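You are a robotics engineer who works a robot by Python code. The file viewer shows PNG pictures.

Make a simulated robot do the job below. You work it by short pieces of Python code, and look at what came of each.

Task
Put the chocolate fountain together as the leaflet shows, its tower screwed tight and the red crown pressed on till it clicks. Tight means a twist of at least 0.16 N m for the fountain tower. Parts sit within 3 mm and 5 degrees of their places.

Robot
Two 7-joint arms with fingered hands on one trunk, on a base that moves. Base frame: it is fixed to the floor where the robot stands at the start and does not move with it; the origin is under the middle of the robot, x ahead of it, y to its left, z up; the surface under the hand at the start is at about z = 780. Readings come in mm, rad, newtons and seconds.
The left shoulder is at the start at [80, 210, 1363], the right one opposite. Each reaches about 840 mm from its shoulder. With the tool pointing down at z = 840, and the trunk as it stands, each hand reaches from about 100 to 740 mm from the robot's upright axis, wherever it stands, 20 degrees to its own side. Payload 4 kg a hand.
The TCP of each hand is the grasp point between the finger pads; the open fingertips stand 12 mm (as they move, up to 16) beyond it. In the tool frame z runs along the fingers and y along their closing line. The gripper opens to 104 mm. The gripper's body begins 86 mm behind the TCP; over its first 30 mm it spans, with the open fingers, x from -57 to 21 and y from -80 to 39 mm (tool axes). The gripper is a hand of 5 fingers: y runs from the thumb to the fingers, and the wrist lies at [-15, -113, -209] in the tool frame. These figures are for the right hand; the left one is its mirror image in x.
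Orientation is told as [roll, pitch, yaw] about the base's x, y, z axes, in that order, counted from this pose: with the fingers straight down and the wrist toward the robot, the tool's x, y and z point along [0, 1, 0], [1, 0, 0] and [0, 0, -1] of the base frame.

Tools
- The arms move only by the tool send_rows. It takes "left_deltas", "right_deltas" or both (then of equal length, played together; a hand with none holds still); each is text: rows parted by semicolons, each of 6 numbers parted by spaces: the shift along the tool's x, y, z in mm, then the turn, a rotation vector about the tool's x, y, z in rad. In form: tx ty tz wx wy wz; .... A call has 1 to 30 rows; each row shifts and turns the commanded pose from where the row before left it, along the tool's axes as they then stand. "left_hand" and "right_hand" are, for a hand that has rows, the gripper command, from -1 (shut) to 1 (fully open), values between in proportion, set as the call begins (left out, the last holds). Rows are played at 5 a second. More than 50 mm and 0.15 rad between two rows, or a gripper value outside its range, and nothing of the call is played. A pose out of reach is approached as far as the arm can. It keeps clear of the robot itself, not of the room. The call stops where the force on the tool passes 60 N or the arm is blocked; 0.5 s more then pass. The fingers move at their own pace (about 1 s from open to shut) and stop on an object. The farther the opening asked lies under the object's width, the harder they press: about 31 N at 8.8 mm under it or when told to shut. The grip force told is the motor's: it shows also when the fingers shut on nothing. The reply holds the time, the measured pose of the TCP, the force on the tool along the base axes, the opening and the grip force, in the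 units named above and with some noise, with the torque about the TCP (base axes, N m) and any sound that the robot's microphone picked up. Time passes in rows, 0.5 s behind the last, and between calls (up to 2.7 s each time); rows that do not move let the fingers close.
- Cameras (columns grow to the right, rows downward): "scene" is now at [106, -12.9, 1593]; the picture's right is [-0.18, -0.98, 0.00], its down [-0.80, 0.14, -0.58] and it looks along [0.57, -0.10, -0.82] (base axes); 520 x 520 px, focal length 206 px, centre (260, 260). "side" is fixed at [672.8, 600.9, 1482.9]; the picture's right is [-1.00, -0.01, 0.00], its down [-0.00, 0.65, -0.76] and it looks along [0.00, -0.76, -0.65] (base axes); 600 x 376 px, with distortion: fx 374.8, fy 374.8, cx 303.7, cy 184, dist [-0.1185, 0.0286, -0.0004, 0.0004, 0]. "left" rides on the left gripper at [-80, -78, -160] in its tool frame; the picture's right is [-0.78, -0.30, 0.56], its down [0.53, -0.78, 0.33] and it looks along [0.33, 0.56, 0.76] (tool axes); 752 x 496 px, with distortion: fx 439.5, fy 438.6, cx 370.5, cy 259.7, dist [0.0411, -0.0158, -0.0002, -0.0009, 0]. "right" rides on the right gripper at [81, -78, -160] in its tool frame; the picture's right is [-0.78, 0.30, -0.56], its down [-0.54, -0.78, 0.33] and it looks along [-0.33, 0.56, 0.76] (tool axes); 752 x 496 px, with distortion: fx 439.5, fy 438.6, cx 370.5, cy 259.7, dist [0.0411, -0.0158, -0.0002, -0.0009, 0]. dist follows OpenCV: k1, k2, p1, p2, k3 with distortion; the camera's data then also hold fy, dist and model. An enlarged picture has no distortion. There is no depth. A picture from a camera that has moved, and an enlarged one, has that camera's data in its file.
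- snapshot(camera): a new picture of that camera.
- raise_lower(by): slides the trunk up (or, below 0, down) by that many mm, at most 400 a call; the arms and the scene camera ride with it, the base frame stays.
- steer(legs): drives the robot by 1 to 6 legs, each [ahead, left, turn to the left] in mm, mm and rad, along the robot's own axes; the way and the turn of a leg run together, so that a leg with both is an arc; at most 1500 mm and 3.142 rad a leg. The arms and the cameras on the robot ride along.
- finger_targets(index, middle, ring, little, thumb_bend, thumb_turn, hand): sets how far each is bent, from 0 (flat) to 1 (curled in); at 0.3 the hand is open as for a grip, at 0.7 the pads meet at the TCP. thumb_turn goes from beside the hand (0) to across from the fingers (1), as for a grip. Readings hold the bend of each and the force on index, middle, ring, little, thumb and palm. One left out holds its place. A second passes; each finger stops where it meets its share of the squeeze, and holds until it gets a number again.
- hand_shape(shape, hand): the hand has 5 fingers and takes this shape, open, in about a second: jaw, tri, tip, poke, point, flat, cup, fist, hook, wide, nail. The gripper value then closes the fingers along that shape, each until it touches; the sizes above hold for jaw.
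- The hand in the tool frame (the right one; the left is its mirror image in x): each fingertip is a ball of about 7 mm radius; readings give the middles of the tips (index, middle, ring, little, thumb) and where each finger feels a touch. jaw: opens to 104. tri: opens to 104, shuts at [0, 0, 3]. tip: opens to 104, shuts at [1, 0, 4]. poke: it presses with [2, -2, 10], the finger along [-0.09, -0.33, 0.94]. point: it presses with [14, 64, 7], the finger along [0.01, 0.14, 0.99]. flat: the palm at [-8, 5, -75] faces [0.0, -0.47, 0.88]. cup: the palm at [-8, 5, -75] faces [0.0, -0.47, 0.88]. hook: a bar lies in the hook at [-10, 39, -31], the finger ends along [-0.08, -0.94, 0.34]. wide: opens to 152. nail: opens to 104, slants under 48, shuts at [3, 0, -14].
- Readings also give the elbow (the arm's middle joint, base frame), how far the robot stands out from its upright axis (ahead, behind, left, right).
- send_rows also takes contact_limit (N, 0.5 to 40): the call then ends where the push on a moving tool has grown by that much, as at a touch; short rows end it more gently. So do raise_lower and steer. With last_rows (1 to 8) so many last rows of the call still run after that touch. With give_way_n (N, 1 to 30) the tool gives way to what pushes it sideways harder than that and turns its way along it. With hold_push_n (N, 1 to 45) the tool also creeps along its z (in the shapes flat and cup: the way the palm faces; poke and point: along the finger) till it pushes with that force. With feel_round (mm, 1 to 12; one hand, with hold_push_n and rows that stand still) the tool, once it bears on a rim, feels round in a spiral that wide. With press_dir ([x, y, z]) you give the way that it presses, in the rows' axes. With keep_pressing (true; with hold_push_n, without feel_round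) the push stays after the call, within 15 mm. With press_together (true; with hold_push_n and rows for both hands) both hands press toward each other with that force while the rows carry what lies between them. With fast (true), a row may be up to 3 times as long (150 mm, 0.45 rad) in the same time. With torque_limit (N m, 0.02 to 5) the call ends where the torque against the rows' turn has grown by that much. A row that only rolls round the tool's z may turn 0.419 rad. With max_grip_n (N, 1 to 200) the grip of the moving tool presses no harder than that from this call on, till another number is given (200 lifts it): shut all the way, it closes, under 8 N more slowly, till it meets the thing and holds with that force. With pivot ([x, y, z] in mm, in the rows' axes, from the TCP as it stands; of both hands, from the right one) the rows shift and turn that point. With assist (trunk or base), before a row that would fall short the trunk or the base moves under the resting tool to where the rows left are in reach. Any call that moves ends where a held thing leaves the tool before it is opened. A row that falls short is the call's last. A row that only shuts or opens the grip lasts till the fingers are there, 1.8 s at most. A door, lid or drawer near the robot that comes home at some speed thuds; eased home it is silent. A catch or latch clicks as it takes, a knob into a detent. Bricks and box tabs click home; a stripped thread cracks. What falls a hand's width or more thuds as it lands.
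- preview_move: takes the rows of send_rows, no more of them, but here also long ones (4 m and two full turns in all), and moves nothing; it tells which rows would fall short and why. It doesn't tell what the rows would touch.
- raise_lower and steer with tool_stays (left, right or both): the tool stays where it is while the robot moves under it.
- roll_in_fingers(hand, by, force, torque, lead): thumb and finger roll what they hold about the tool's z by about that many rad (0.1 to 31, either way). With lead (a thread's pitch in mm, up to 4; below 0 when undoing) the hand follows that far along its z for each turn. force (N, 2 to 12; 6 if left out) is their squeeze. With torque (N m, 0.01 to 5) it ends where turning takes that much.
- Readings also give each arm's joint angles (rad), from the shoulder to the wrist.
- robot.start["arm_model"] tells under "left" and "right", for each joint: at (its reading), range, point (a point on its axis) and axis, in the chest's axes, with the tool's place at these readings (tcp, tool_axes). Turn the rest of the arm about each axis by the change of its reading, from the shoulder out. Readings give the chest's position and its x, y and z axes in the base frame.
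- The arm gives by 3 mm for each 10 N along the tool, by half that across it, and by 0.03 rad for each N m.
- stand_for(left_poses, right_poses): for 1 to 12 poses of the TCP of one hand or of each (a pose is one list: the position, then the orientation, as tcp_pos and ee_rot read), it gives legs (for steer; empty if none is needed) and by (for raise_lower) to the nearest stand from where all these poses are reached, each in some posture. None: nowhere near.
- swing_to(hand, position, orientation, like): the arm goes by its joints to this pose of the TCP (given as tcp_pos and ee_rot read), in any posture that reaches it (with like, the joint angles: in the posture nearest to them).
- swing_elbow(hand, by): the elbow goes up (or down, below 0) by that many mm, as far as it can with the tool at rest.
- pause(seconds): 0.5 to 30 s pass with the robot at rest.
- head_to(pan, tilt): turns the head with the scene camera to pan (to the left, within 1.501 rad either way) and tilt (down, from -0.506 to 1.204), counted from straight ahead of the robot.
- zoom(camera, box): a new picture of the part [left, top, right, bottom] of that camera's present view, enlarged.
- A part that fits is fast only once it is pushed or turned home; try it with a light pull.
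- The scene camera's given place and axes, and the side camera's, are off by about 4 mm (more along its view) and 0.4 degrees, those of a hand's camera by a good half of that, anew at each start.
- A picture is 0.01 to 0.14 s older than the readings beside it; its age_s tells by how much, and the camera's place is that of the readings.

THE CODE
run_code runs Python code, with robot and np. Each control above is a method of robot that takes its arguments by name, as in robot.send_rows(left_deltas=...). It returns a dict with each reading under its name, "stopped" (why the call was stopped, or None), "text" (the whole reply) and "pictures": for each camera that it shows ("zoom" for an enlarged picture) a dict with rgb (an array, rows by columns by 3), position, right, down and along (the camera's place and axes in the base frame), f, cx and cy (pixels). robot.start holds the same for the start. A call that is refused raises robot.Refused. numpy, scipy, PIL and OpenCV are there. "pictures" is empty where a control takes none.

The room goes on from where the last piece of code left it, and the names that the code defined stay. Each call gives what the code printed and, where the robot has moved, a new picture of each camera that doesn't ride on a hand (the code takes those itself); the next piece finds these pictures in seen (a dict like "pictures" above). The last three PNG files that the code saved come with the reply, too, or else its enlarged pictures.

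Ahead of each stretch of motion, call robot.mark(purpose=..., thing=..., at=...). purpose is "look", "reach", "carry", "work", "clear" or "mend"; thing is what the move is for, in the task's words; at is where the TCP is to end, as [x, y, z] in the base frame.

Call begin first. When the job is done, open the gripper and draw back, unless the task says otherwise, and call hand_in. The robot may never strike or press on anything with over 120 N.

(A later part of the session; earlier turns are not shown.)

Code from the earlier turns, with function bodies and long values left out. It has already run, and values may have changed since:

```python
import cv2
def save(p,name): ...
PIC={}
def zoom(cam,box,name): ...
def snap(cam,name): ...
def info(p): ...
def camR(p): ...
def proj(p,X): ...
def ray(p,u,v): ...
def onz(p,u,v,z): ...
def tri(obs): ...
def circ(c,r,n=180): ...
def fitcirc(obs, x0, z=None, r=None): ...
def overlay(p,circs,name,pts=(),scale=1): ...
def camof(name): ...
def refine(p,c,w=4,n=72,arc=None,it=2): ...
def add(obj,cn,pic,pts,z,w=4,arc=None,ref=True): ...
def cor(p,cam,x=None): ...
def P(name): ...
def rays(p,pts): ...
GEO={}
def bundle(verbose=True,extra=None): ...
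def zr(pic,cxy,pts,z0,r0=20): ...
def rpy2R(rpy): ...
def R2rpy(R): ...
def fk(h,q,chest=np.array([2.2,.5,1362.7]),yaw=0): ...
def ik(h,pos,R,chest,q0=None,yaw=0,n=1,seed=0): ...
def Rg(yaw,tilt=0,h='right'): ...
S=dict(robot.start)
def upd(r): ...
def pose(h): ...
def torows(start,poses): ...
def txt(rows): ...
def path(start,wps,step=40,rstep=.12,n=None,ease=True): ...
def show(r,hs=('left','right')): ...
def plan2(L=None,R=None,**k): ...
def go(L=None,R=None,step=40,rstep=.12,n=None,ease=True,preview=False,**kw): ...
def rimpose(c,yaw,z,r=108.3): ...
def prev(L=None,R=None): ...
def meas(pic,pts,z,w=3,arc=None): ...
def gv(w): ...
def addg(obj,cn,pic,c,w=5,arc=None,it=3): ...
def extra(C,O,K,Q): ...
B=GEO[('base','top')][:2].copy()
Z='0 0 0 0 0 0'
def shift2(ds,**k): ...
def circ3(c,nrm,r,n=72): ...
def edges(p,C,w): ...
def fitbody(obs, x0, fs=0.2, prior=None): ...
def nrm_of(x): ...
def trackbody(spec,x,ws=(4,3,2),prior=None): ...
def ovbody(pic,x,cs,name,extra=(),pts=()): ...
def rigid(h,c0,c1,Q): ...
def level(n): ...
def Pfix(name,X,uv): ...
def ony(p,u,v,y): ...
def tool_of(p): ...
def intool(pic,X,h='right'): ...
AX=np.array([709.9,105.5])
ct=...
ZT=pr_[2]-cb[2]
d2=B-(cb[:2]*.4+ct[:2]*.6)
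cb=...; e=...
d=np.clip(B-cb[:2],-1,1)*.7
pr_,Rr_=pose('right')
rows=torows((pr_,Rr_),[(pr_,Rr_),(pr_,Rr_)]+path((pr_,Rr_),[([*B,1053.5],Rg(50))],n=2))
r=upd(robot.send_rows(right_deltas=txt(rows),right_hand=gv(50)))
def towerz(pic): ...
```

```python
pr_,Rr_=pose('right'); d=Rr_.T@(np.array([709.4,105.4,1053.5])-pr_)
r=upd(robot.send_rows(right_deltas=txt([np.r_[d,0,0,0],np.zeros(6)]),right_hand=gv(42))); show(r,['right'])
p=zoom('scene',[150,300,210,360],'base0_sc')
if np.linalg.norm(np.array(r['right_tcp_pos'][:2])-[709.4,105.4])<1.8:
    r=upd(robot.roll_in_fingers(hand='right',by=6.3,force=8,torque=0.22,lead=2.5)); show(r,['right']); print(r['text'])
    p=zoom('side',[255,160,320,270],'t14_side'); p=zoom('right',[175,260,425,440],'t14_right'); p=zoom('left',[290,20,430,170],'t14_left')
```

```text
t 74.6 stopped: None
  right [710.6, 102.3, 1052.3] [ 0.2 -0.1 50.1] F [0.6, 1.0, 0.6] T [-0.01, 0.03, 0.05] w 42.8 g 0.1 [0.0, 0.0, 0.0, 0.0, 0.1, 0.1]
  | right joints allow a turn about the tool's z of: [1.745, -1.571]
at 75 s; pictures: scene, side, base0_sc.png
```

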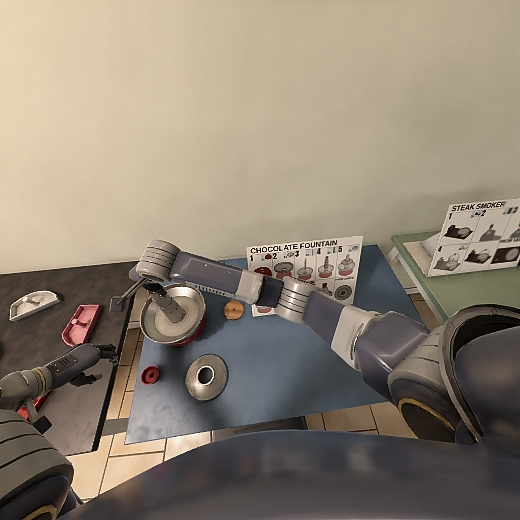

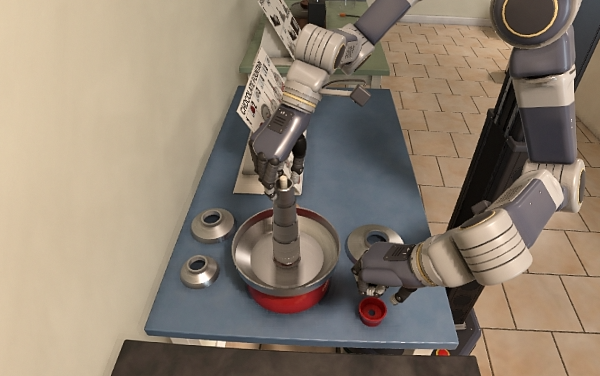

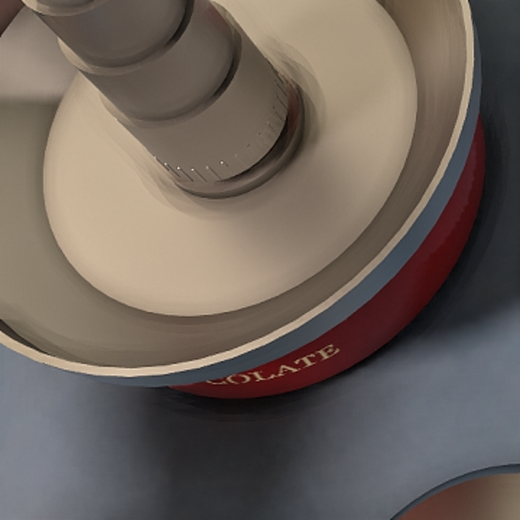

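```python
pr_,Rr_=pose('right'); d=Rr_.T@np.array([-1.3,3.3,0.3])
r=upd(robot.send_rows(right_deltas=txt([np.r_[d*.6,0,0,0],np.r_[d*.4,0,0,0]]))); show(r,['right'])
r=upd(robot.roll_in_fingers(hand='right',by=6.3,force=8,torque=0.22,lead=2.5)); show(r,['right']); print(r['text'])
p=zoom('side',[255,160,320,270],'t14_side'); p=zoom('right',[175,260,425,440],'t14_right'); p=zoom('left',[290,20,430,170],'t14_left')
```

```text
t 75.3 stopped: None
  right [708.6, 107.0, 1055.1] [ 0.2 -0.1 50.1] F [-0.4, 0.4, 0.1] T [-0.02, -0.01, 0.0] w 40.1 g 0.0 [0.0, 0.0, 0.0, 0.0, 0.0, 0.0]
  | right joints allow a turn about the tool's z of: [1.745, -1.571]
t 96.2 stopped: None
  right [707.6, 105.9, 1053.0] [ 0.2 -0.1 50.1] F [0.4, 0.1, 0.0] T [-0.03, -0.01, 0.0] w 38.5 g 0.0 [0.1, 0.1, 0.0, 0.0, 0.0, 0.0]
  | left_mean force: [0.11, 0.07, 0.04]
  | right_mean force: [0.35, 1.45, 0.03]
  | fingers rolled: 6.283
  | strokes: 9
time_s: 96.2
left_tcp_pos: [544.3, 255.8, 958.1]
left_ee_rot: [0.006, 0.002, -0.664]
left_contact_force: [-0.1, 0.0, 0.7]
left_mean force: [0.11, 0.07, 0.04]
left_wrist_torque: [0.02, -0.01, -0.01]
left_grip_width: 30.4
left_grasp_force: 0.1
left_shape: tri
left_bend: [0.59, 0.59, 0.95, 0.96, 0.58, 1.0]
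left_finger forces: [0.0, 0.0, 0.0, 0.1, 0.0, 0.0]
left_fingertips: [[-9.0, 20.3, 2.9], [8.9, 21.0, 4.3], [24.5, -5.9, -55.6], [36.2, -8.4, -62.2], [-0.7, -22.1, 2.2]]
left_joint angles: [-0.644, -0.419, 1.511, 1.817, 1.066, -1.646, -1.347]
left_elbow: [248.8, 137.4, 1089.3]
right_tcp_pos: [707.6, 105.9, 1053.0]
right_ee_rot: [0.003, -0.001, 0.875]
right_contact_force: [0.4, 0.1, 0.0]
right_mean force: [0.35, 1.45, 0.03]
right_wrist_torque: [-0.03, -0.01, 0.0]
right_grip_width: 38.5
right_grasp_force: 0.0
right_shape: tip
right_bend: [0.54, 0.95, 0.97, 0.99, 0.58, 1.0]
right_finger forces: [0.1, 0.1, 0.0, 0.0, 0.0, 0.0]
right_fingertips: [[6.0, 27.0, 4.0], [-8.9, -2.7, -50.7], [-25.1, -6.1, -59.4], [-35.3, -7.1, -65.1], [-5.0, -26.1, 3.0]]
right_joint angles: [-0.417, 0.867, -0.836, 1.257, 0.401, -1.253, 0.375]
right_elbow: [566.7, -260.0, 1160.6]
trunk travel left (down, up): [-740.0, 100.0]
robot x, y, heading: [277.3, -130.7, 0.006]
stands out: [492.0, 270.0, 525.0, 293.0]
chest position: [281.1, -127.9, 1363.3]
chest axes: [[1.0, 0.0016, -0.0017], [-0.0016, 1.0, -0.0014], [0.0017, 0.0014, 1.0]]
head pan, tilt: [-0.178, 0.953]
fingers rolled: 6.283
strokes: 9
at 96 s; pictures: scene, side, t14_side.png, t14_right.png, t14_left.png
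```

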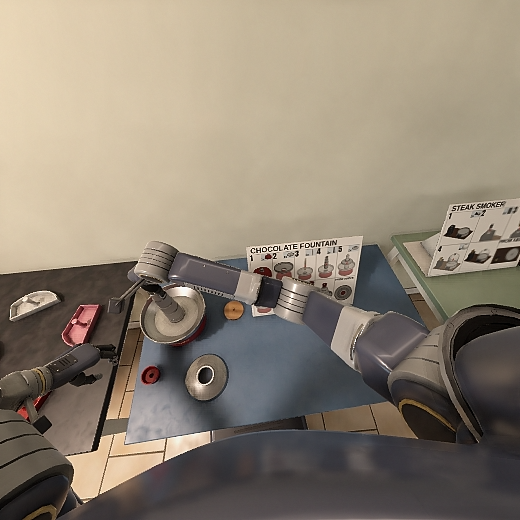

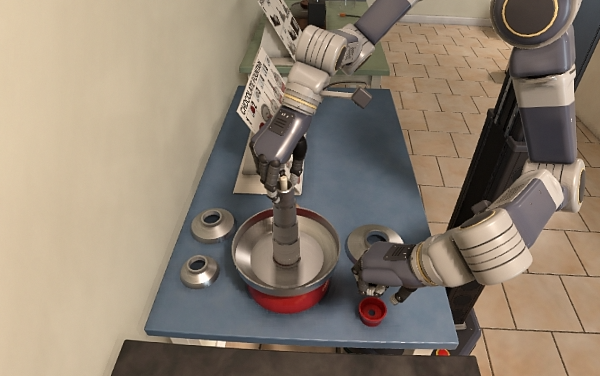

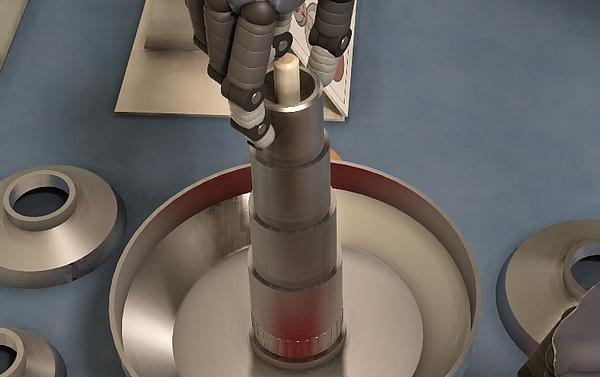

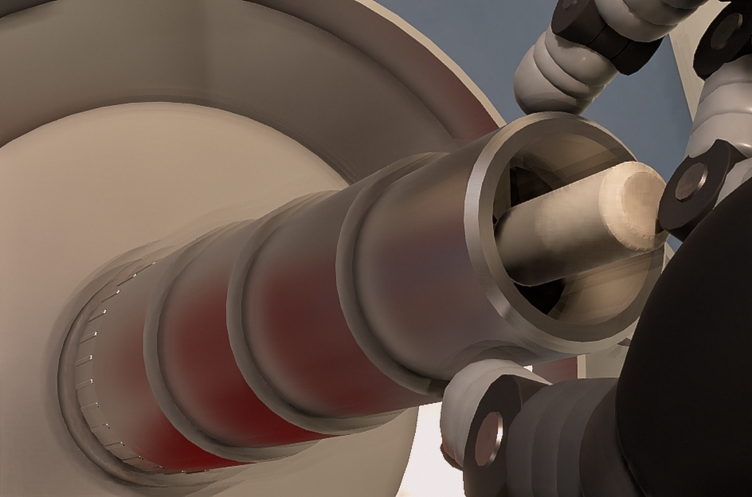

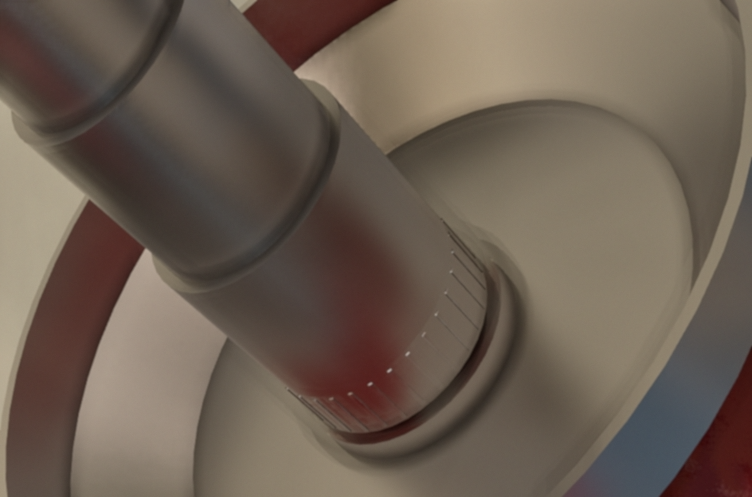

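```python
def step1z(pic):
    p=P(pic); best=None
    out=[]
    for z in np.arange(926,938,.25):
        C=circ([*B,z],27.4,72); q=proj(p,C); 
    return None
def shift_between(a,b,box):
    A_=cv2.cvtColor(np.asarray(PIC[a]['rgb']).astype(np.uint8),cv2.COLOR_RGB2GRAY).astype(np.float32); B_=cv2.cvtColor(np.asarray(PIC[b]['rgb']).astype(np.uint8),cv2.COLOR_RGB2GRAY).astype(np.float32)
    l,t,r_,b_=box; M=np.eye(2,3,dtype=np.float32); res=cv2.matchTemplate(B_[t-14:b_+14,l-14:r_+14],A_[t:b_,l:r_],cv2.TM_CCOEFF_NORMED)
    res=cv2.resize(res,None,fx=8,fy=8,interpolation=cv2.INTER_CUBIC); _,m,_,loc=cv2.minMaxLoc(res); return (np.array(loc)+.5)/8-.5-14,m
sc=(proj(P('t13_side'),[[B[0],B[1]+27,931]])-proj(P('t13_side'),[[B[0],B[1]+27,932]]))[0]; print('px per mm',sc, shift_between('t13_side','t14_side',(250,205,345,295)))
r=upd(robot.roll_in_fingers(hand='right',by=12,force=8,torque=0.22,lead=2.5)); show(r,['right'])
p=zoom('side',[255,160,320,270],'t15_side'); p=zoom('scene',[150,300,210,360],'base1_sc'); p=zoom('left',[290,20,430,170],'t15_left')
print(shift_between('t13_side','t15_side',(250,205,345,295)))
```

```text
px per mm [0.06 1.16] (array([0.19, 4.69]), 0.9890649318695068)
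t 148.2 stopped: the twist at the wrist rose to the torque asked for
  right [730.9, 88.1, 1026.3] [ 0.3  0.1 76.4] F [-0.6, 0.3, -0.5] T [-0.03, 0.01, 0.01] w 44.0 g 0.0 [0.0, 0.0, 0.1, 0.0, 0.0, 0.0]
  | left_mean force: [0.15, -0.04, -0.01]
  | right_mean force: [0.81, 0.23, -0.21]
  | fingers rolled: 7.208
  | strokes: 9
  | stopped: the twist at the wrist rose to the torque asked for
(array([0.19, 7.69]), 0.9730570316314697)
at 148 s; pictures: scene, side, t15_side.png, base1_sc.png, t15_left.png
```

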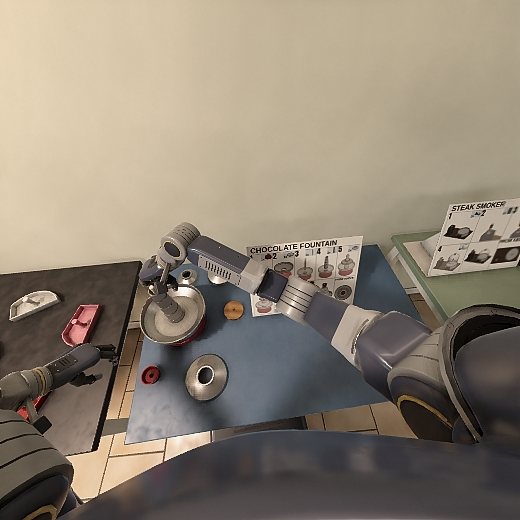

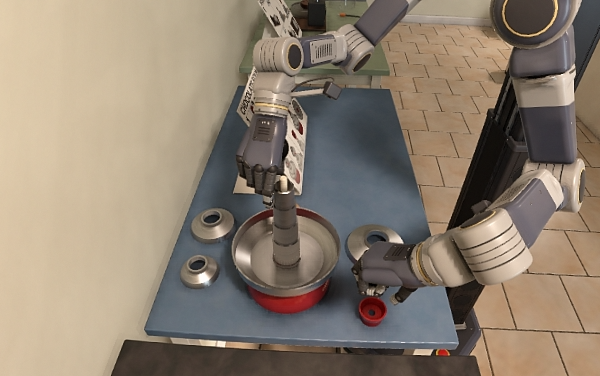

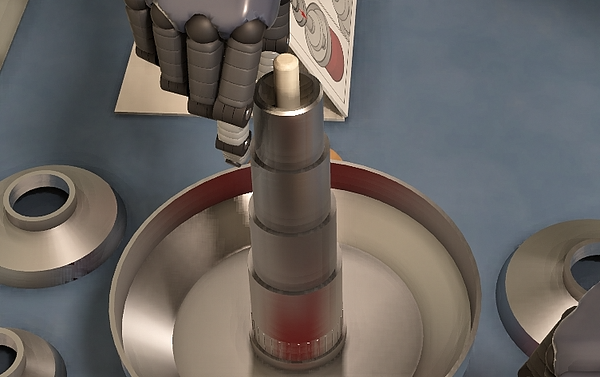

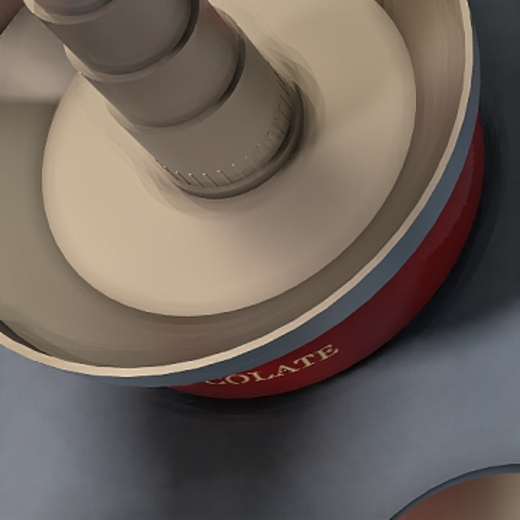

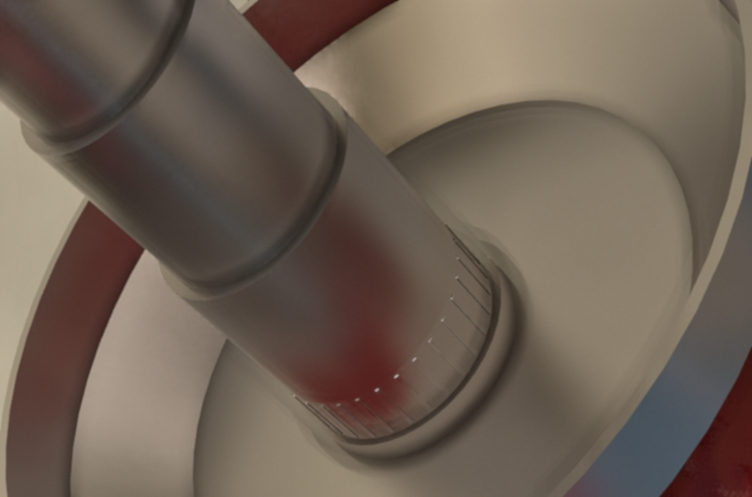

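```python
print(S['right_fingertips'],S['right_joint angles'])
p=zoom('right',[120,180,480,470],'t15_right'); p=zoom('scene',[125,245,205,325],'t15_sc')
c,pp,sd=refine(P('t15_side'),[*B,1058,14.55],4,it=3); print(c,sd)
print('base top check',refine(P('base1_sc'),[*B,861.4,77],5,it=3)[0],refine(P('base0_sc'),[*B,861.4,77],5,it=3)[0])
```

```text
[[-0.3, 29.5, 4.1], [-9.1, -3.4, -46.9], [-25.2, -7.3, -56.1], [-36.2, -7.9, -61.8], [-0.2, -31.2, 2.9]] [-0.37, 0.857, -0.689, 1.091, 0.74, -1.18, -0.367]
[ 710.78  105.03 1058.     15.09] 0.31309808865897343
base top check [709.1  104.32 861.4   76.71] [709.05 104.15 861.4   76.71]
at 148 s; pictures: t15_right.png, t15_sc.png
```

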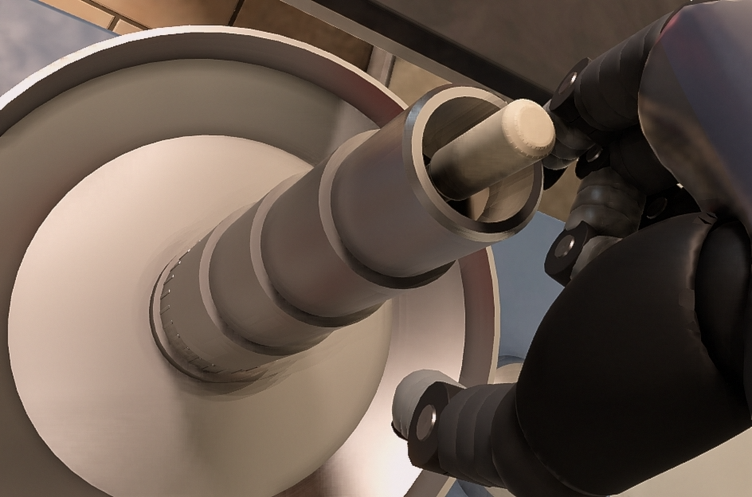

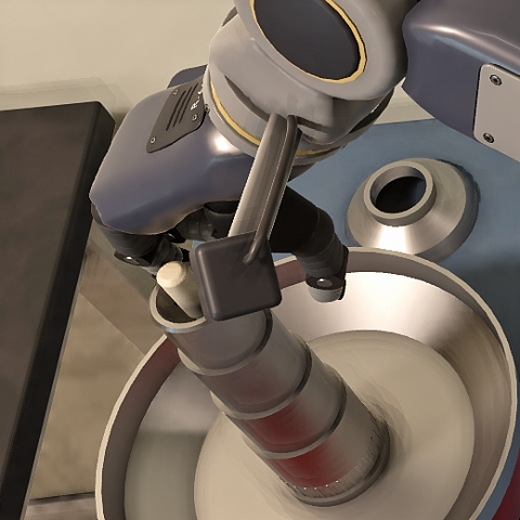

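```python
robot.mark(purpose="work",thing="fountain tower",at=[709.6,105.2,1047])
CMD={'right':pose('right'),'left':pose('left')}
def goc(h,wps,step=30,rstep=.12,n=None,ease=True,pre=0,post=0,preview=False,quiet=False,**kw):
    pl=[CMD[h]]*pre+path(CMD[h],wps,step=step,rstep=rstep,n=n,ease=ease); pl+= [pl[-1]]*post
    a={h+'_deltas':txt(torows(CMD[h],pl))}
    if preview: print(len(pl),'rows',robot.preview_move(**a)['text']); return pl
    r=upd(robot.send_rows(**a,**kw))
    CMD[h]=pl[-1] if not r['stopped'] and 'short' not in r['text'] and 'hold_push_n' not in kw else pose(h)
    if not quiet: show(r,[h]); print('   cmd',CMD[h][0])
    return r
p0,Rr_=CMD['right']
r=goc('right',[(p0+[0,0,21],Rr_)],n=3,right_hand=gv(80))
upd(robot.hand_shape(shape='tri',hand='right'))
r=goc('right',[([709.6,105.2,1047],Rg(76))],n=4,post=2,right_hand=gv(62))
p=zoom('right',[175,240,445,460],'t16_right')
c,pp,sd=refine(P('t16_right'),[*B,1058,14.55],5,it=3); pr_,Rr_=pose('right'); print(c,sd,Rr_.T@(c[:3]-pr_),r['right_fingertips'])
```

```text
t 149.1 stopped: None
  right [731.3, 88.8, 1049.9] [ 0.3  0.1 76.4] F [0.1, 1.1, 0.4] T [-0.01, -0.03, 0.0] w 82.7 g 0.0 [0.1, 0.0, 0.1, 0.0, 0.1, 0.0]
  | right joints allow a turn about the tool's z of: [2.269, -1.047]
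   cmd [ 730.9   88.1 1047.3]
t 151.6 stopped: None
  right [709.8, 105.8, 1047.4] [-0.2  0.2 75.9] F [0.1, -0.2, -0.6] T [-0.01, 0.0, 0.02] w 61.4 g 0.1 [0.0, 0.0, 0.1, 0.0, 0.0, 0.1]
  | left_mean force: [-0.14, 0.05, -0.01]
  | right_mean force: [0.1, -0.01, 0.27]
  | right joints allow a turn about the tool's z of: [2.094, -1.047]
   cmd [ 709.6  105.2 1047. ]
[ 709.65  104.45 1058.     14.71] 0.08475749745470457 [ -0.23  -1.39 -10.59] [[8.9, 38.0, 4.2], [-9.0, 37.8, 4.3], [-25.2, -7.3, -56.1], [-37.2, -7.8, -61.6], [0.1, -38.2, 2.9]]
at 152 s; pictures: scene, side, t16_right.png
```

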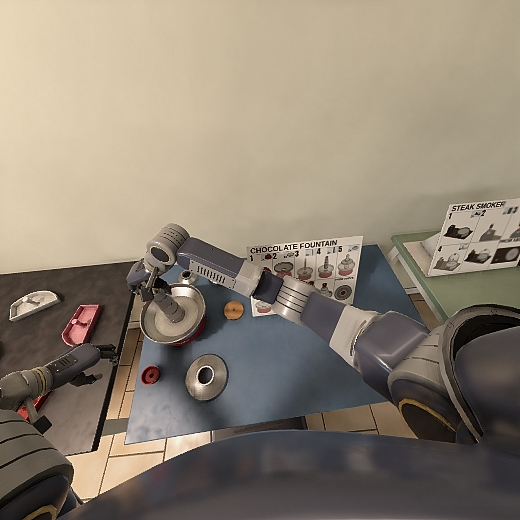

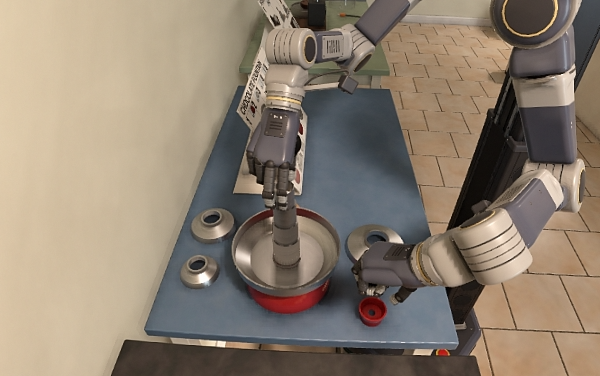

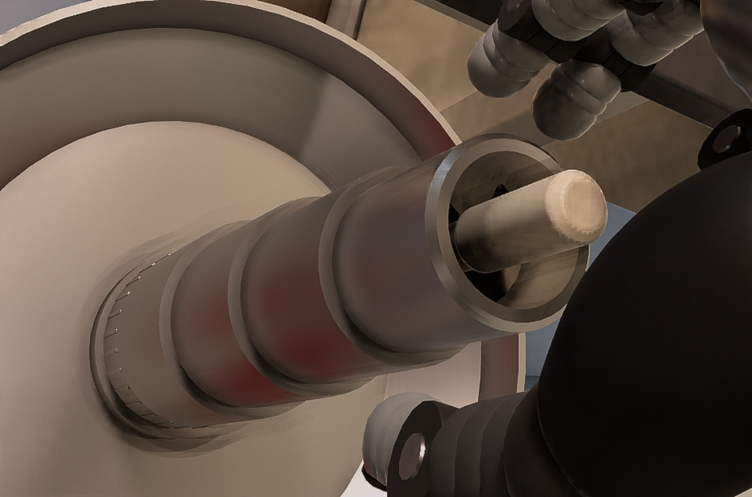

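```python
r=upd(robot.send_rows(right_deltas=Z,right_hand=-1)); show(r,['right']); print(r['right_fingertips'])
p=zoom('left',[335,90,415,165],'k0_left')
r=upd(robot.send_rows(right_deltas='; '.join(['0 0 0 0 0 0.025']*30),torque_limit=0.24)); show(r,['right']); print(r['right_fingertips'])
p=zoom('left',[335,90,415,165],'k1_left'); p=zoom('scene',[150,300,210,360],'base2_sc')
```

```text
t 153.7 stopped: None
  right [708.5, 107.0, 1047.8] [-0.2  0.2 76. ] F [-1.6, 0.7, 0.1] T [0.03, -0.01, 0.06] w 25.8 g 30.8 [13.7, 14.2, 0.1, 0.0, 27.2, 0.1]
  | left_mean force: [0.06, 0.23, -0.16]
  | right_mean force: [-0.31, 0.49, 0.11]
  | right joints allow a turn about the tool's z of: [2.094, -1.047]
[[9.2, 21.3, 4.1], [-10.7, 22.5, 4.0], [-24.7, -6.7, -60.8], [-35.6, -8.4, -67.7], [1.5, -21.9, 2.7]]
t 156.9 stopped: stopped in row 10 (right hand): the torque grew by the amount asked; the commanded pose is now the measured one
  right [707.6, 106.6, 1047.9] [ 0.2 -0.3 63.7] F [-0.9, 3.4, 0.5] T [0.05, -0.03, 0.34] w 23.5 g 30.8 [18.3, 16.2, 0.0, 0.0, 27.8, 0.0]
  | right joints allow a turn about the tool's z of: [1.92, -1.222]
  | stopped in row 10 (right hand): the torque grew by the amount asked; the commanded pose is now the measured one
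[[10.5, 18.7, 3.4], [-10.7, 22.5, 4.0], [-25.1, -3.5, -64.9], [-37.3, -5.1, -70.2], [-1.0, -22.0, 2.1]]
at 157 s; pictures: scene, side, k0_left.png, k1_left.png, base2_sc.png
```

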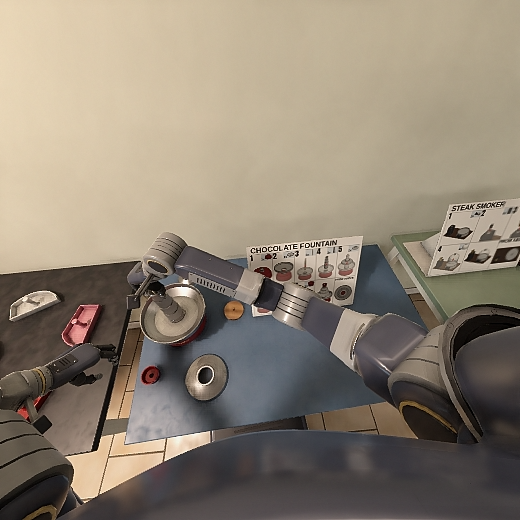

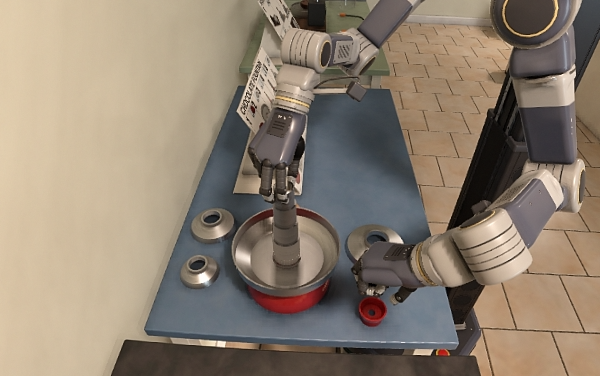

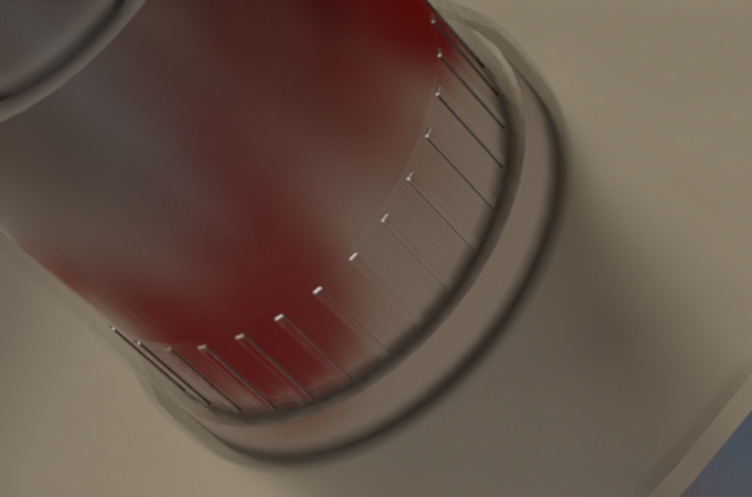

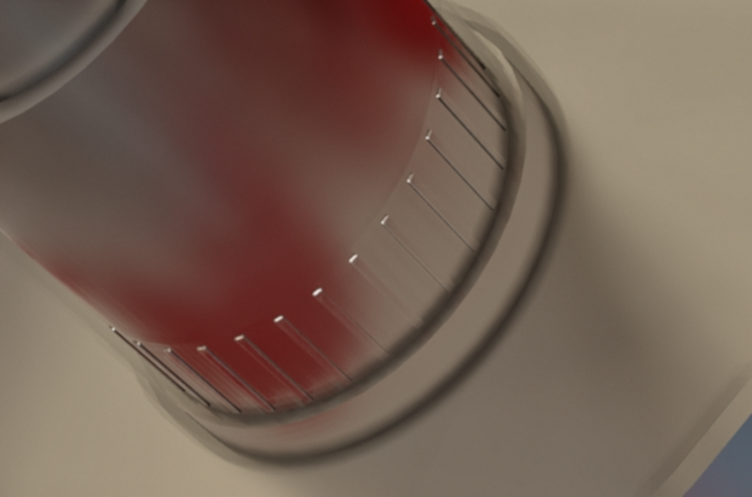

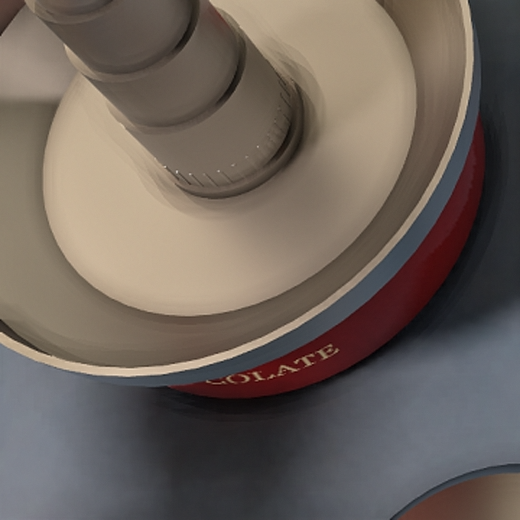

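```python
for nm,pts,z in (('top',[(415,150),(470,98),(534,175),(490,223)],1058),('s3',[(318,200),(335,258),(390,288)],1018),('s2',[(250,240),(270,295),(320,325)],974),('s1',[(198,275),(215,325),(262,356)],928)):
    print(nm,zr('t15_right',B,pts,z))
for nm,pts,z in (('s3',[(252,150),(290,171),(330,147)],1018),('s2',[(250,212),(293,236),(336,208)],974),('s1',[(248,268),(296,294),(342,264)],928)):
    print(nm,zr('t15_side',B,pts,z))
T1=GEO[('t1','hole')][:2].copy(); T2=GEO[('t2','hole')][:2].copy(); T3=GEO[('t3','hole')][:2].copy(); CR=GEO[('crown','rim')][:2].copy()
print('t2 collar foot',zr('tiers_side',T2,[(280,82),(295,102),(318,106),(350,94),(362,72)],805,26),'t3',zr('tiers_side',T3,[(221,268),(240,290),(262,292),(292,279),(304,255)],805,23))
print('t2 hole bottom (far wall)',zr('tiers_side',T2,[(293,72),(322,56),(348,64)],802,22),'t3',zr('tiers_side',T3,[(234,252),(263,236),(290,243)],802,19))
print('t2 rim bottom',zr('tiers_side',T2,[(236,118),(270,165),(315,172),(390,145),(419,98)],780,59),'t3',zr('tiers_side',T3,[(191,305),(215,342),(262,351),(330,322),(351,275)],780,44))
print('t1 rim bottom',zr('big_side',T1,[(110,185),(170,285),(320,333),(420,295),(460,205)],780,73))
# curled finger joints in the tool frame, from the right camera
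def tool_ray(pic,u,v,h='right'):
    p=P(pic); o=intool(pic,p['position'],h); d=intool(pic,p['position']+ray(p,u,v),h)-o; return o,d
for nm,uv,xx in (('mid DIP',(447,243),-1),('mid PIP',(480,133),-1),('idx DIP',(395,100),9),('idx PIP',(455,42),13),('thumb IP',(285,455),9)):
    o,d=tool_ray('t3_right',*uv); print(nm,(o+d*(xx-o[0])/d[0]).round(1))
```

```text
top (array([1057.19,   15.02]), np.float64(2.18))
s3 (array([1009.88,   18.61]), np.float64(0.82))
s2 (array([969.45,  22.75]), np.float64(1.37))
s1 (array([925.18,  26.84]), np.float64(0.85))
s3 (array([1019.08,   21.11]), np.float64(0.89))
s2 (array([972.82,  24.33]), np.float64(0.42))
s1 (array([928.76,  27.98]), np.float64(0.14))
t2 collar foot (array([806.04,  26.3 ]), np.float64(0.37)) t3 (array([805.2 ,  23.54]), np.float64(0.59))
t2 hole bottom (far wall) (array([805.58,  19.43]), np.float64(0.65)) t3 (array([804.35,  17.82]), np.float64(1.31))
t2 rim bottom (array([780.73,  59.63]), np.float64(0.4)) t3 (array([780.32,  45.96]), np.float64(0.92))
t1 rim bottom (array([781.24,  73.81]), np.float64(0.82))
mid DIP [ -1.    0.8 -39.1]
mid PIP [ -1.   27.6 -39.7]
idx DIP [  9.   40.1 -16.1]
idx PIP [ 13.   41.5 -42.5]
thumb IP [  9.  -43.8 -23.6]
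at 157 s; pictures: none, as the robot has not moved
```

```python
def gp(c,z,R): return np.array([c[0],c[1],z])-3.6*R[:,2],R
ch=np.array([280,-130,1263.])
q0=np.array(S['right_joint angles'])
for yaw in (0,20,40,60):
    q=q0
    for c,z,y2 in ((T1,900,yaw),(T1,810.5,yaw),(B,1118,yaw),(B,934,yaw)):
        p_,R_=gp(c,z,Rg(y2,46)); q,e=ik('right',p_,R_,ch,q0=q); J=fk('right',q,ch)[2]; print(yaw,z,round(e,1),q,'elbow',J[3].round(),'wrist',J[5].round())
for yaw in (-55,-45,-35):
    q=q0
    for c,z,y2 in ((B,1118,0),(T2,960,yaw),(T2,810.5,yaw)):
        p_,R_=gp(c,z,Rg(y2,42)); q,e=ik('right',p_,R_,ch,q0=q); J=fk('right',q,ch)[2]; print('t2',yaw,z,round(e,1),q,'elbow',J[3].round(),'wrist',J[5].round(),J[6].round())
```

```text
0 900 0.0 [-0.24 -0.49 -0.8   1.97 -0.62 -0.66  1.38] elbow [ 212. -390. 1004.] wrist [ 388. -148. 1037.]
0 810.5 0.0 [-0.15 -0.5  -0.73  1.68 -0.71 -0.35  1.48] elbow [ 202. -377. 1008.] wrist [ 388. -148.  948.]
0 1118 0.0 [-0.48  0.78 -0.53  1.68  0.11 -1.41  1.39] elbow [ 537. -257. 1037.] wrist [ 596.  -58. 1255.]
0 934 0.0 [-0.43  0.4  -0.59  1.48 -0.07 -0.87  1.4 ] elbow [ 454. -307.  980.] wrist [ 596.  -58. 1071.]
20 900 0.0 [-0.23 -0.39 -0.59  1.99  0.21 -0.75  0.53] elbow [ 234. -381.  992.] wrist [ 451. -177. 1037.]
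20 810.5 0.0 [-0.34 -0.37 -0.46  1.69  0.42 -0.47  0.34] elbow [ 242. -390.  990.] wrist [ 451. -177.  948.]
20 1118 0.0 [-0.48  0.78 -0.31  1.58  0.47 -1.35  0.89] elbow [ 536. -254. 1037.] wrist [ 659.  -87. 1255.]
20 934 0.0 [-0.46  0.45 -0.34  1.38  0.49 -0.87  0.64] elbow [ 461. -296.  984.] wrist [ 659.  -87. 1071.]
40 900 0.0 [-0.26 -0.18 -0.44  1.89  0.66 -1.05  0.11] elbow [ 290. -366.  971.] wrist [ 519. -183. 1037.]
40 810.5 0.0 [-0.25 -0.2  -0.42  1.6   0.83 -0.85 -0.17] elbow [ 283. -367.  973.] wrist [ 519. -183.  948.]
40 1118 0.0 [-0.4   0.91 -0.3   1.34  0.87 -1.38  0.49] elbow [ 566. -258. 1063.] wrist [ 728.  -93. 1255.]
40 934 0.0 [-0.41  0.62 -0.31  1.13  0.92 -1.04  0.12] elbow [ 504. -283. 1007.] wrist [ 728.  -93. 1071.]
60 900 0.0 [-0.19  0.07 -0.49  1.7   0.92 -1.32 -0.12] elbow [ 360. -349.  963.] wrist [ 586. -165. 1037.]
60 810.5 0.0 [-0.19  0.03 -0.48  1.43  0.99 -1.15 -0.38] elbow [ 350. -351.  963.] wrist [ 586. -165.  948.]
60 1118 0.0 [-0.39  1.09 -0.33  0.97  1.18 -1.48  0.1 ] elbow [ 597. -248. 1108.] wrist [ 795.  -75. 1255.]
60 934 0.0 [-0.42  0.86 -0.33  0.73  1.2  -1.24 -0.3 ] elbow [ 556. -258. 1054.] wrist [ 795.  -75. 1071.]
t2 -55 1118 0.0 [-0.61  0.79 -0.37  1.65  0.03 -1.49  1.28] elbow [ 524. -231. 1038.] wrist [ 596.  -48. 1266.] [ 638.  -11. 1225.]
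t2 -55 960 0.0 [-0.47  0.71 -0.38  1.12 -0.56 -1.31  2.05] elbow [ 523. -264. 1024.] wrist [ 716.  -50. 1108.] [ 771.  -63. 1067.]
t2 -55 810.5 0.0 [-0.46  0.69 -0.58  0.67 -0.61 -1.    2.48] elbow [ 521. -271. 1021.] wrist [716. -50. 959.] [771. -63. 917.]
t2 -45 1118 0.0 [-0.61  0.79 -0.37  1.65  0.03 -1.49  1.28] elbow [ 524. -231. 1038.] wrist [ 596.  -48. 1266.] [ 638.  -11. 1225.]
t2 -45 960 0.0 [-0.42  0.65 -0.33  1.22 -0.47 -1.17  1.83] elbow [ 510. -278. 1012.] wrist [ 718.  -83. 1108.] [ 774.  -87. 1067.]
t2 -45 810.5 0.0 [-0.42  0.6  -0.44  0.8  -0.65 -0.82  2.23] elbow [ 500. -285. 1005.] wrist [718. -83. 959.] [774. -87. 917.]
t2 -35 1118 0.0 [-0.61  0.79 -0.37  1.65  0.03 -1.49  1.28] elbow [ 524. -231. 1038.] wrist [ 596.  -48. 1266.] [ 638.  -11. 1225.]
t2 -35 960 0.0 [-0.37  0.6  -0.28  1.27 -0.33 -1.05  1.58] elbow [ 503. -289. 1005.] wrist [ 726. -116. 1108.] [ 782. -109. 1067.]
t2 -35 810.5 0.0 [-0.39  0.54 -0.32  0.86 -0.56 -0.64  1.92] elbow [ 486. -294.  996.] wrist [ 726. -116.  959.] [ 782. -109.  917.]
at 157 s; pictures: none, as the robot has not moved
```

```python
CMD['right']=pose('right'); p0,Rr_=CMD['right']
robot.mark(purpose="clear",thing="fountain tower",at=[708,105,1110])
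r=upd(robot.send_rows(right_deltas=Z,right_hand=gv(70))); show(r,['right'])
R1=Rg(35,46); g1=gp(T1,810.5,R1)[0]
robot.mark(purpose="reach",thing="large tier",at=g1.tolist())
W=[(p0+[0,0,58],Rr_),([650,75,1128],Rg(55,12)),([545,30,1070],Rg(42,36)),(g1+[0,0,185],R1)]
goc('right',W,preview=True,step=32); r=goc('right',W,step=32)
r=upd(robot.hand_shape(shape='tip',hand='right'))
r=upd(robot.raise_lower(by=-100)); show(r); print(r['chest position'],r['right_fingertips'])
CMD['right']=(CMD['right'][0]-[0,0,100],CMD['right'][1]); CMD['left']=(CMD['left'][0]-[0,0,100],CMD['left'][1])
p=snap('right','u1_right')
```

```text
t 158.6 stopped: None
  right [707.9, 105.9, 1047.0] [ 0.2 -0.1 63.3] F [0.2, -0.3, 0.3] T [0.02, -0.01, 0.0] w 69.1 g 0.0 [0.1, 0.0, 0.1, 0.0, 0.0, 0.0]
  | left_mean force: [0.1, -0.02, -0.05]
  | right_mean force: [-0.78, 0.7, -0.17]
  | right joints allow a turn about the tool's z of: [1.92, -1.222]
13 rows every row is in reach
right fingertips at the last pose, as now bent (base frame): [[532.0, 45.0, 1001.0], [539.0, 36.0, 989.0], [531.0, -37.0, 1019.0], [537.0, -49.0, 1015.0], [466.0, -9.0, 995.0]]
t 161.8 stopped: None
  right [502.1, 13.2, 997.0] [46.  -0.2 34.5] F [0.0, 0.5, -0.2] T [0.01, 0.02, -0.01] w 69.1 g 0.0 [0.1, 0.1, 0.0, 0.1, 0.0, 0.1]
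  | right joints allow a turn about the tool's z of: [2.443, -3.491]
   cmd [502.73  13.22 998.  ]
t 164.4 stopped: None
  left [542.2, 255.6, 859.0] [  0.3   0.1 -38. ] F [0.1, 0.0, -0.1] T [0.01, -0.03, -0.04] w 30.4 g 0.0 [0.0, 0.0, 0.0, 0.0, 0.1, 0.1]
  right [502.4, 11.2, 898.9] [45.8 -0.3 34.5] F [-0.7, 0.3, 0.3] T [0.02, -0.03, -0.02] w 96.9 g 0.1 [0.0, 0.0, 0.0, 0.1, 0.0, 0.0]
[280.8, -129.5, 1264.2] [[0.0, 56.7, 3.0], [-9.0, -3.3, -47.4], [-24.2, -7.2, -55.0], [-36.2, -8.9, -61.5], [0.5, -59.1, 1.6]]
at 165 s; pictures: scene, side, u1_right.png
```

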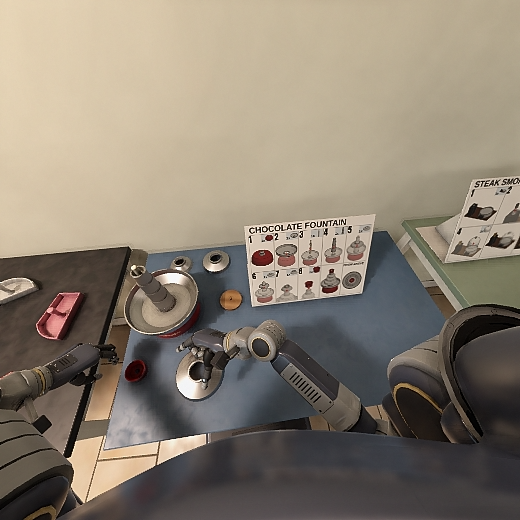

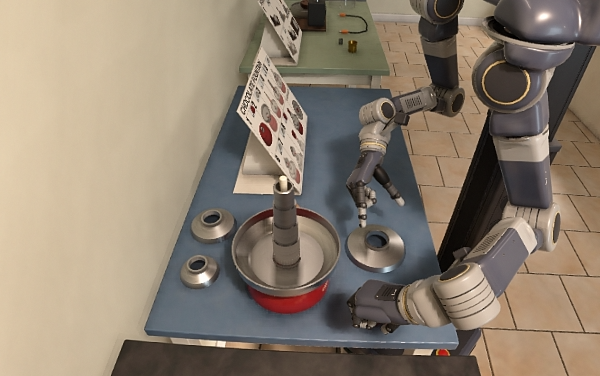

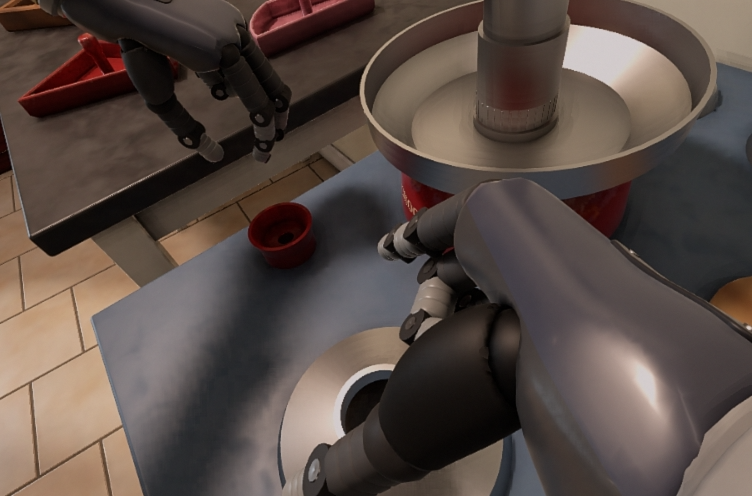

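```python
p=zoom('side',[335,195,420,280],'u1_side')
c,pp,sd=refine(P('u1_side'),[*T1,793,68],4,it=3); print(c,sd); c2,pp,sd=refine(P('u1_right'),[*T1,793,68],5,it=3,arc=(60,220)); print(c2,sd)
print('dark table corner',tri([(P('wall_sc'),192,156),(cor(robot.start['pictures']['side'],'side'),125,340)]),tri([(P('u1_right'),33,238),(cor(seen['scene'],'scene'),70,447)]))
if np.linalg.norm(c[:2]-T1)<2:
    r=goc('right',[(g1+[0,0,25],R1),(g1,R1)],step=20,right_hand=gv(78),post=1)
    p=zoom('side',[345,205,410,270],'u2_side'); p=zoom('right',[220,170,520,490],'u2_right')
    pr_,Rr_=pose('right'); print([(pr_+Rr_@np.array(t)).round(1) for t in r['right_fingertips']])
```

```text
[501.3   15.42 793.    67.95] 0.11847928964762967
[501.4   14.14 793.    68.06] 0.04330816819793198
dark table corner (array([1003.7 ,  287.79,  839.36]), array([0.12, 0.12])) (array([381.01, 293.35, 853.16]), array([6.73, 6.73]))
t 170.1 stopped: None
  right [503.2, 14.0, 812.3] [45.8 -0.2 34.4] F [0.7, -0.6, -0.2] T [0.0, 0.02, -0.01] w 79.7 g 0.0 [0.0, 0.0, 0.0, 0.1, 0.0, 0.0]
  | right joints allow a turn about the tool's z of: [2.793, -2.967]
   cmd [502.73  13.22 813.  ]
[array([538.2,  41.3, 810.2]), array([522.1, -21. , 838.9]), array([529. , -36.5, 833.3]), array([535. , -48.2, 829.2]), array([463.9,  -9.8, 809.7])]
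at 170 s; pictures: scene, side, u1_side.png, u2_side.png, u2_right.png
```

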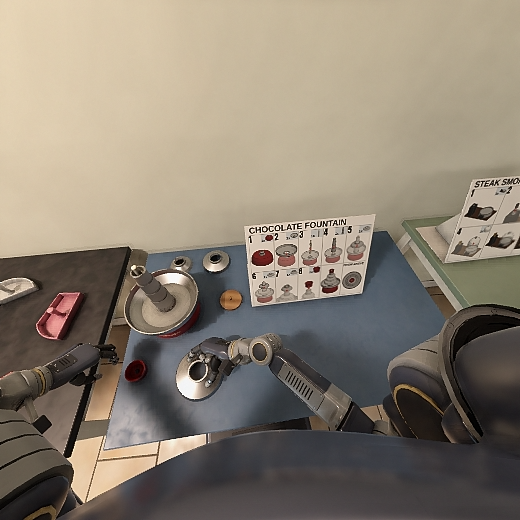

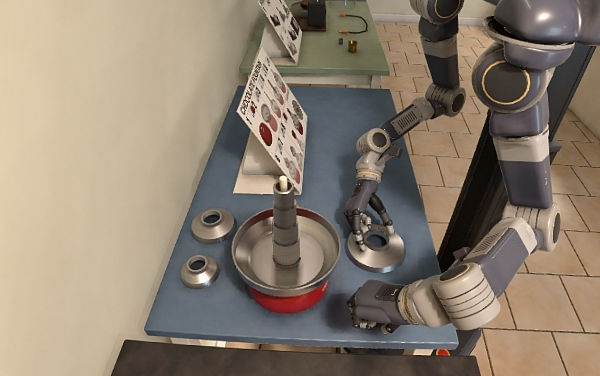

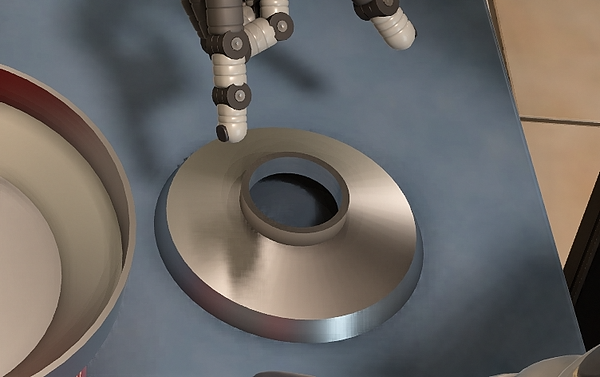

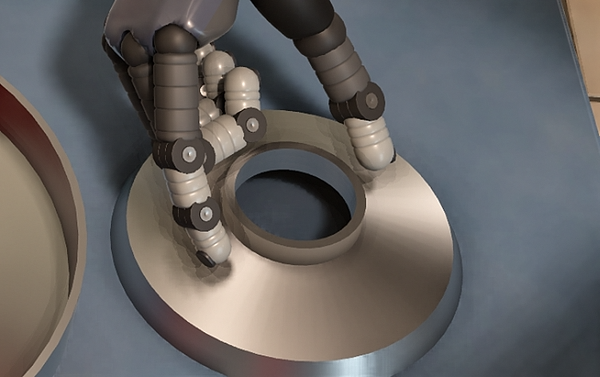

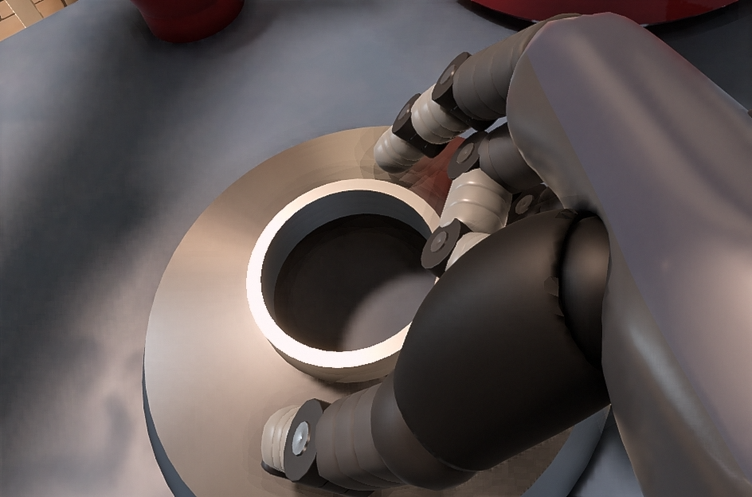

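```python
robot.mark(purpose="carry",thing="large tier",at=[*B,937])
r=upd(robot.send_rows(right_deltas=Z,right_hand=-1,max_grip_n=18)); show(r,['right']); print(r['right_fingertips'])
p=zoom('right',[220,170,520,490],'u3_right')
if r['right_grip_width']>42:
    r=goc('right',[(g1+[0,0,35],R1)],n=4); print(r['right_fingertips'])
    p=zoom('side',[345,195,410,270],'u4_side'); p=zoom('right',[220,170,520,490],'u4_right')
    x=trackbody([('u4_side',0,24.85),('u4_side',0,29),('u4_side',-22,68),('u4_right',0,24.85),('u4_right',-22,68)],np.array([*T1,850,0,0]),ws=(8,5,3,2))
```

```text
t 171.6 stopped: None
  right [503.5, 14.1, 812.7] [45.8 -0.2 34.4] F [-0.1, 0.0, 1.0] T [0.02, 0.02, -0.01] w 53.2 g 18.0 [8.7, 0.1, 0.0, 0.1, 8.3, 0.1]
  | left_mean force: [0.01, -0.01, -0.13]
  | right_mean force: [0.06, -0.15, 0.04]
  | right joints allow a turn about the tool's z of: [2.793, -2.967]
[[0.3, 33.6, 3.9], [-8.9, -3.5, -48.2], [-25.5, -7.5, -56.9], [-37.1, -8.6, -63.2], [0.6, -34.3, 2.6]]
t 172.8 stopped: None
  right [503.8, 12.9, 847.3] [45.8 -0.1 34.4] F [0.0, 0.6, -1.6] T [-0.01, -0.03, 0.03] w 48.9 g 17.8 [17.4, 0.0, 0.0, 0.1, 18.0, 0.0]
  | right joints allow a turn about the tool's z of: [2.618, -3.142]
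   cmd [502.73  13.22 848.  ]
[[0.3, 33.6, 3.9], [-9.0, -3.0, -58.3], [-25.2, -5.9, -65.4], [-36.5, -5.9, -69.6], [0.2, -32.6, 2.5]]
body [500.56  14.89 849.56] tilt deg [-0.52  0.09] res 0.13
at 173 s; pictures: scene, side, u3_right.png, u4_side.png, u4_right.png
```

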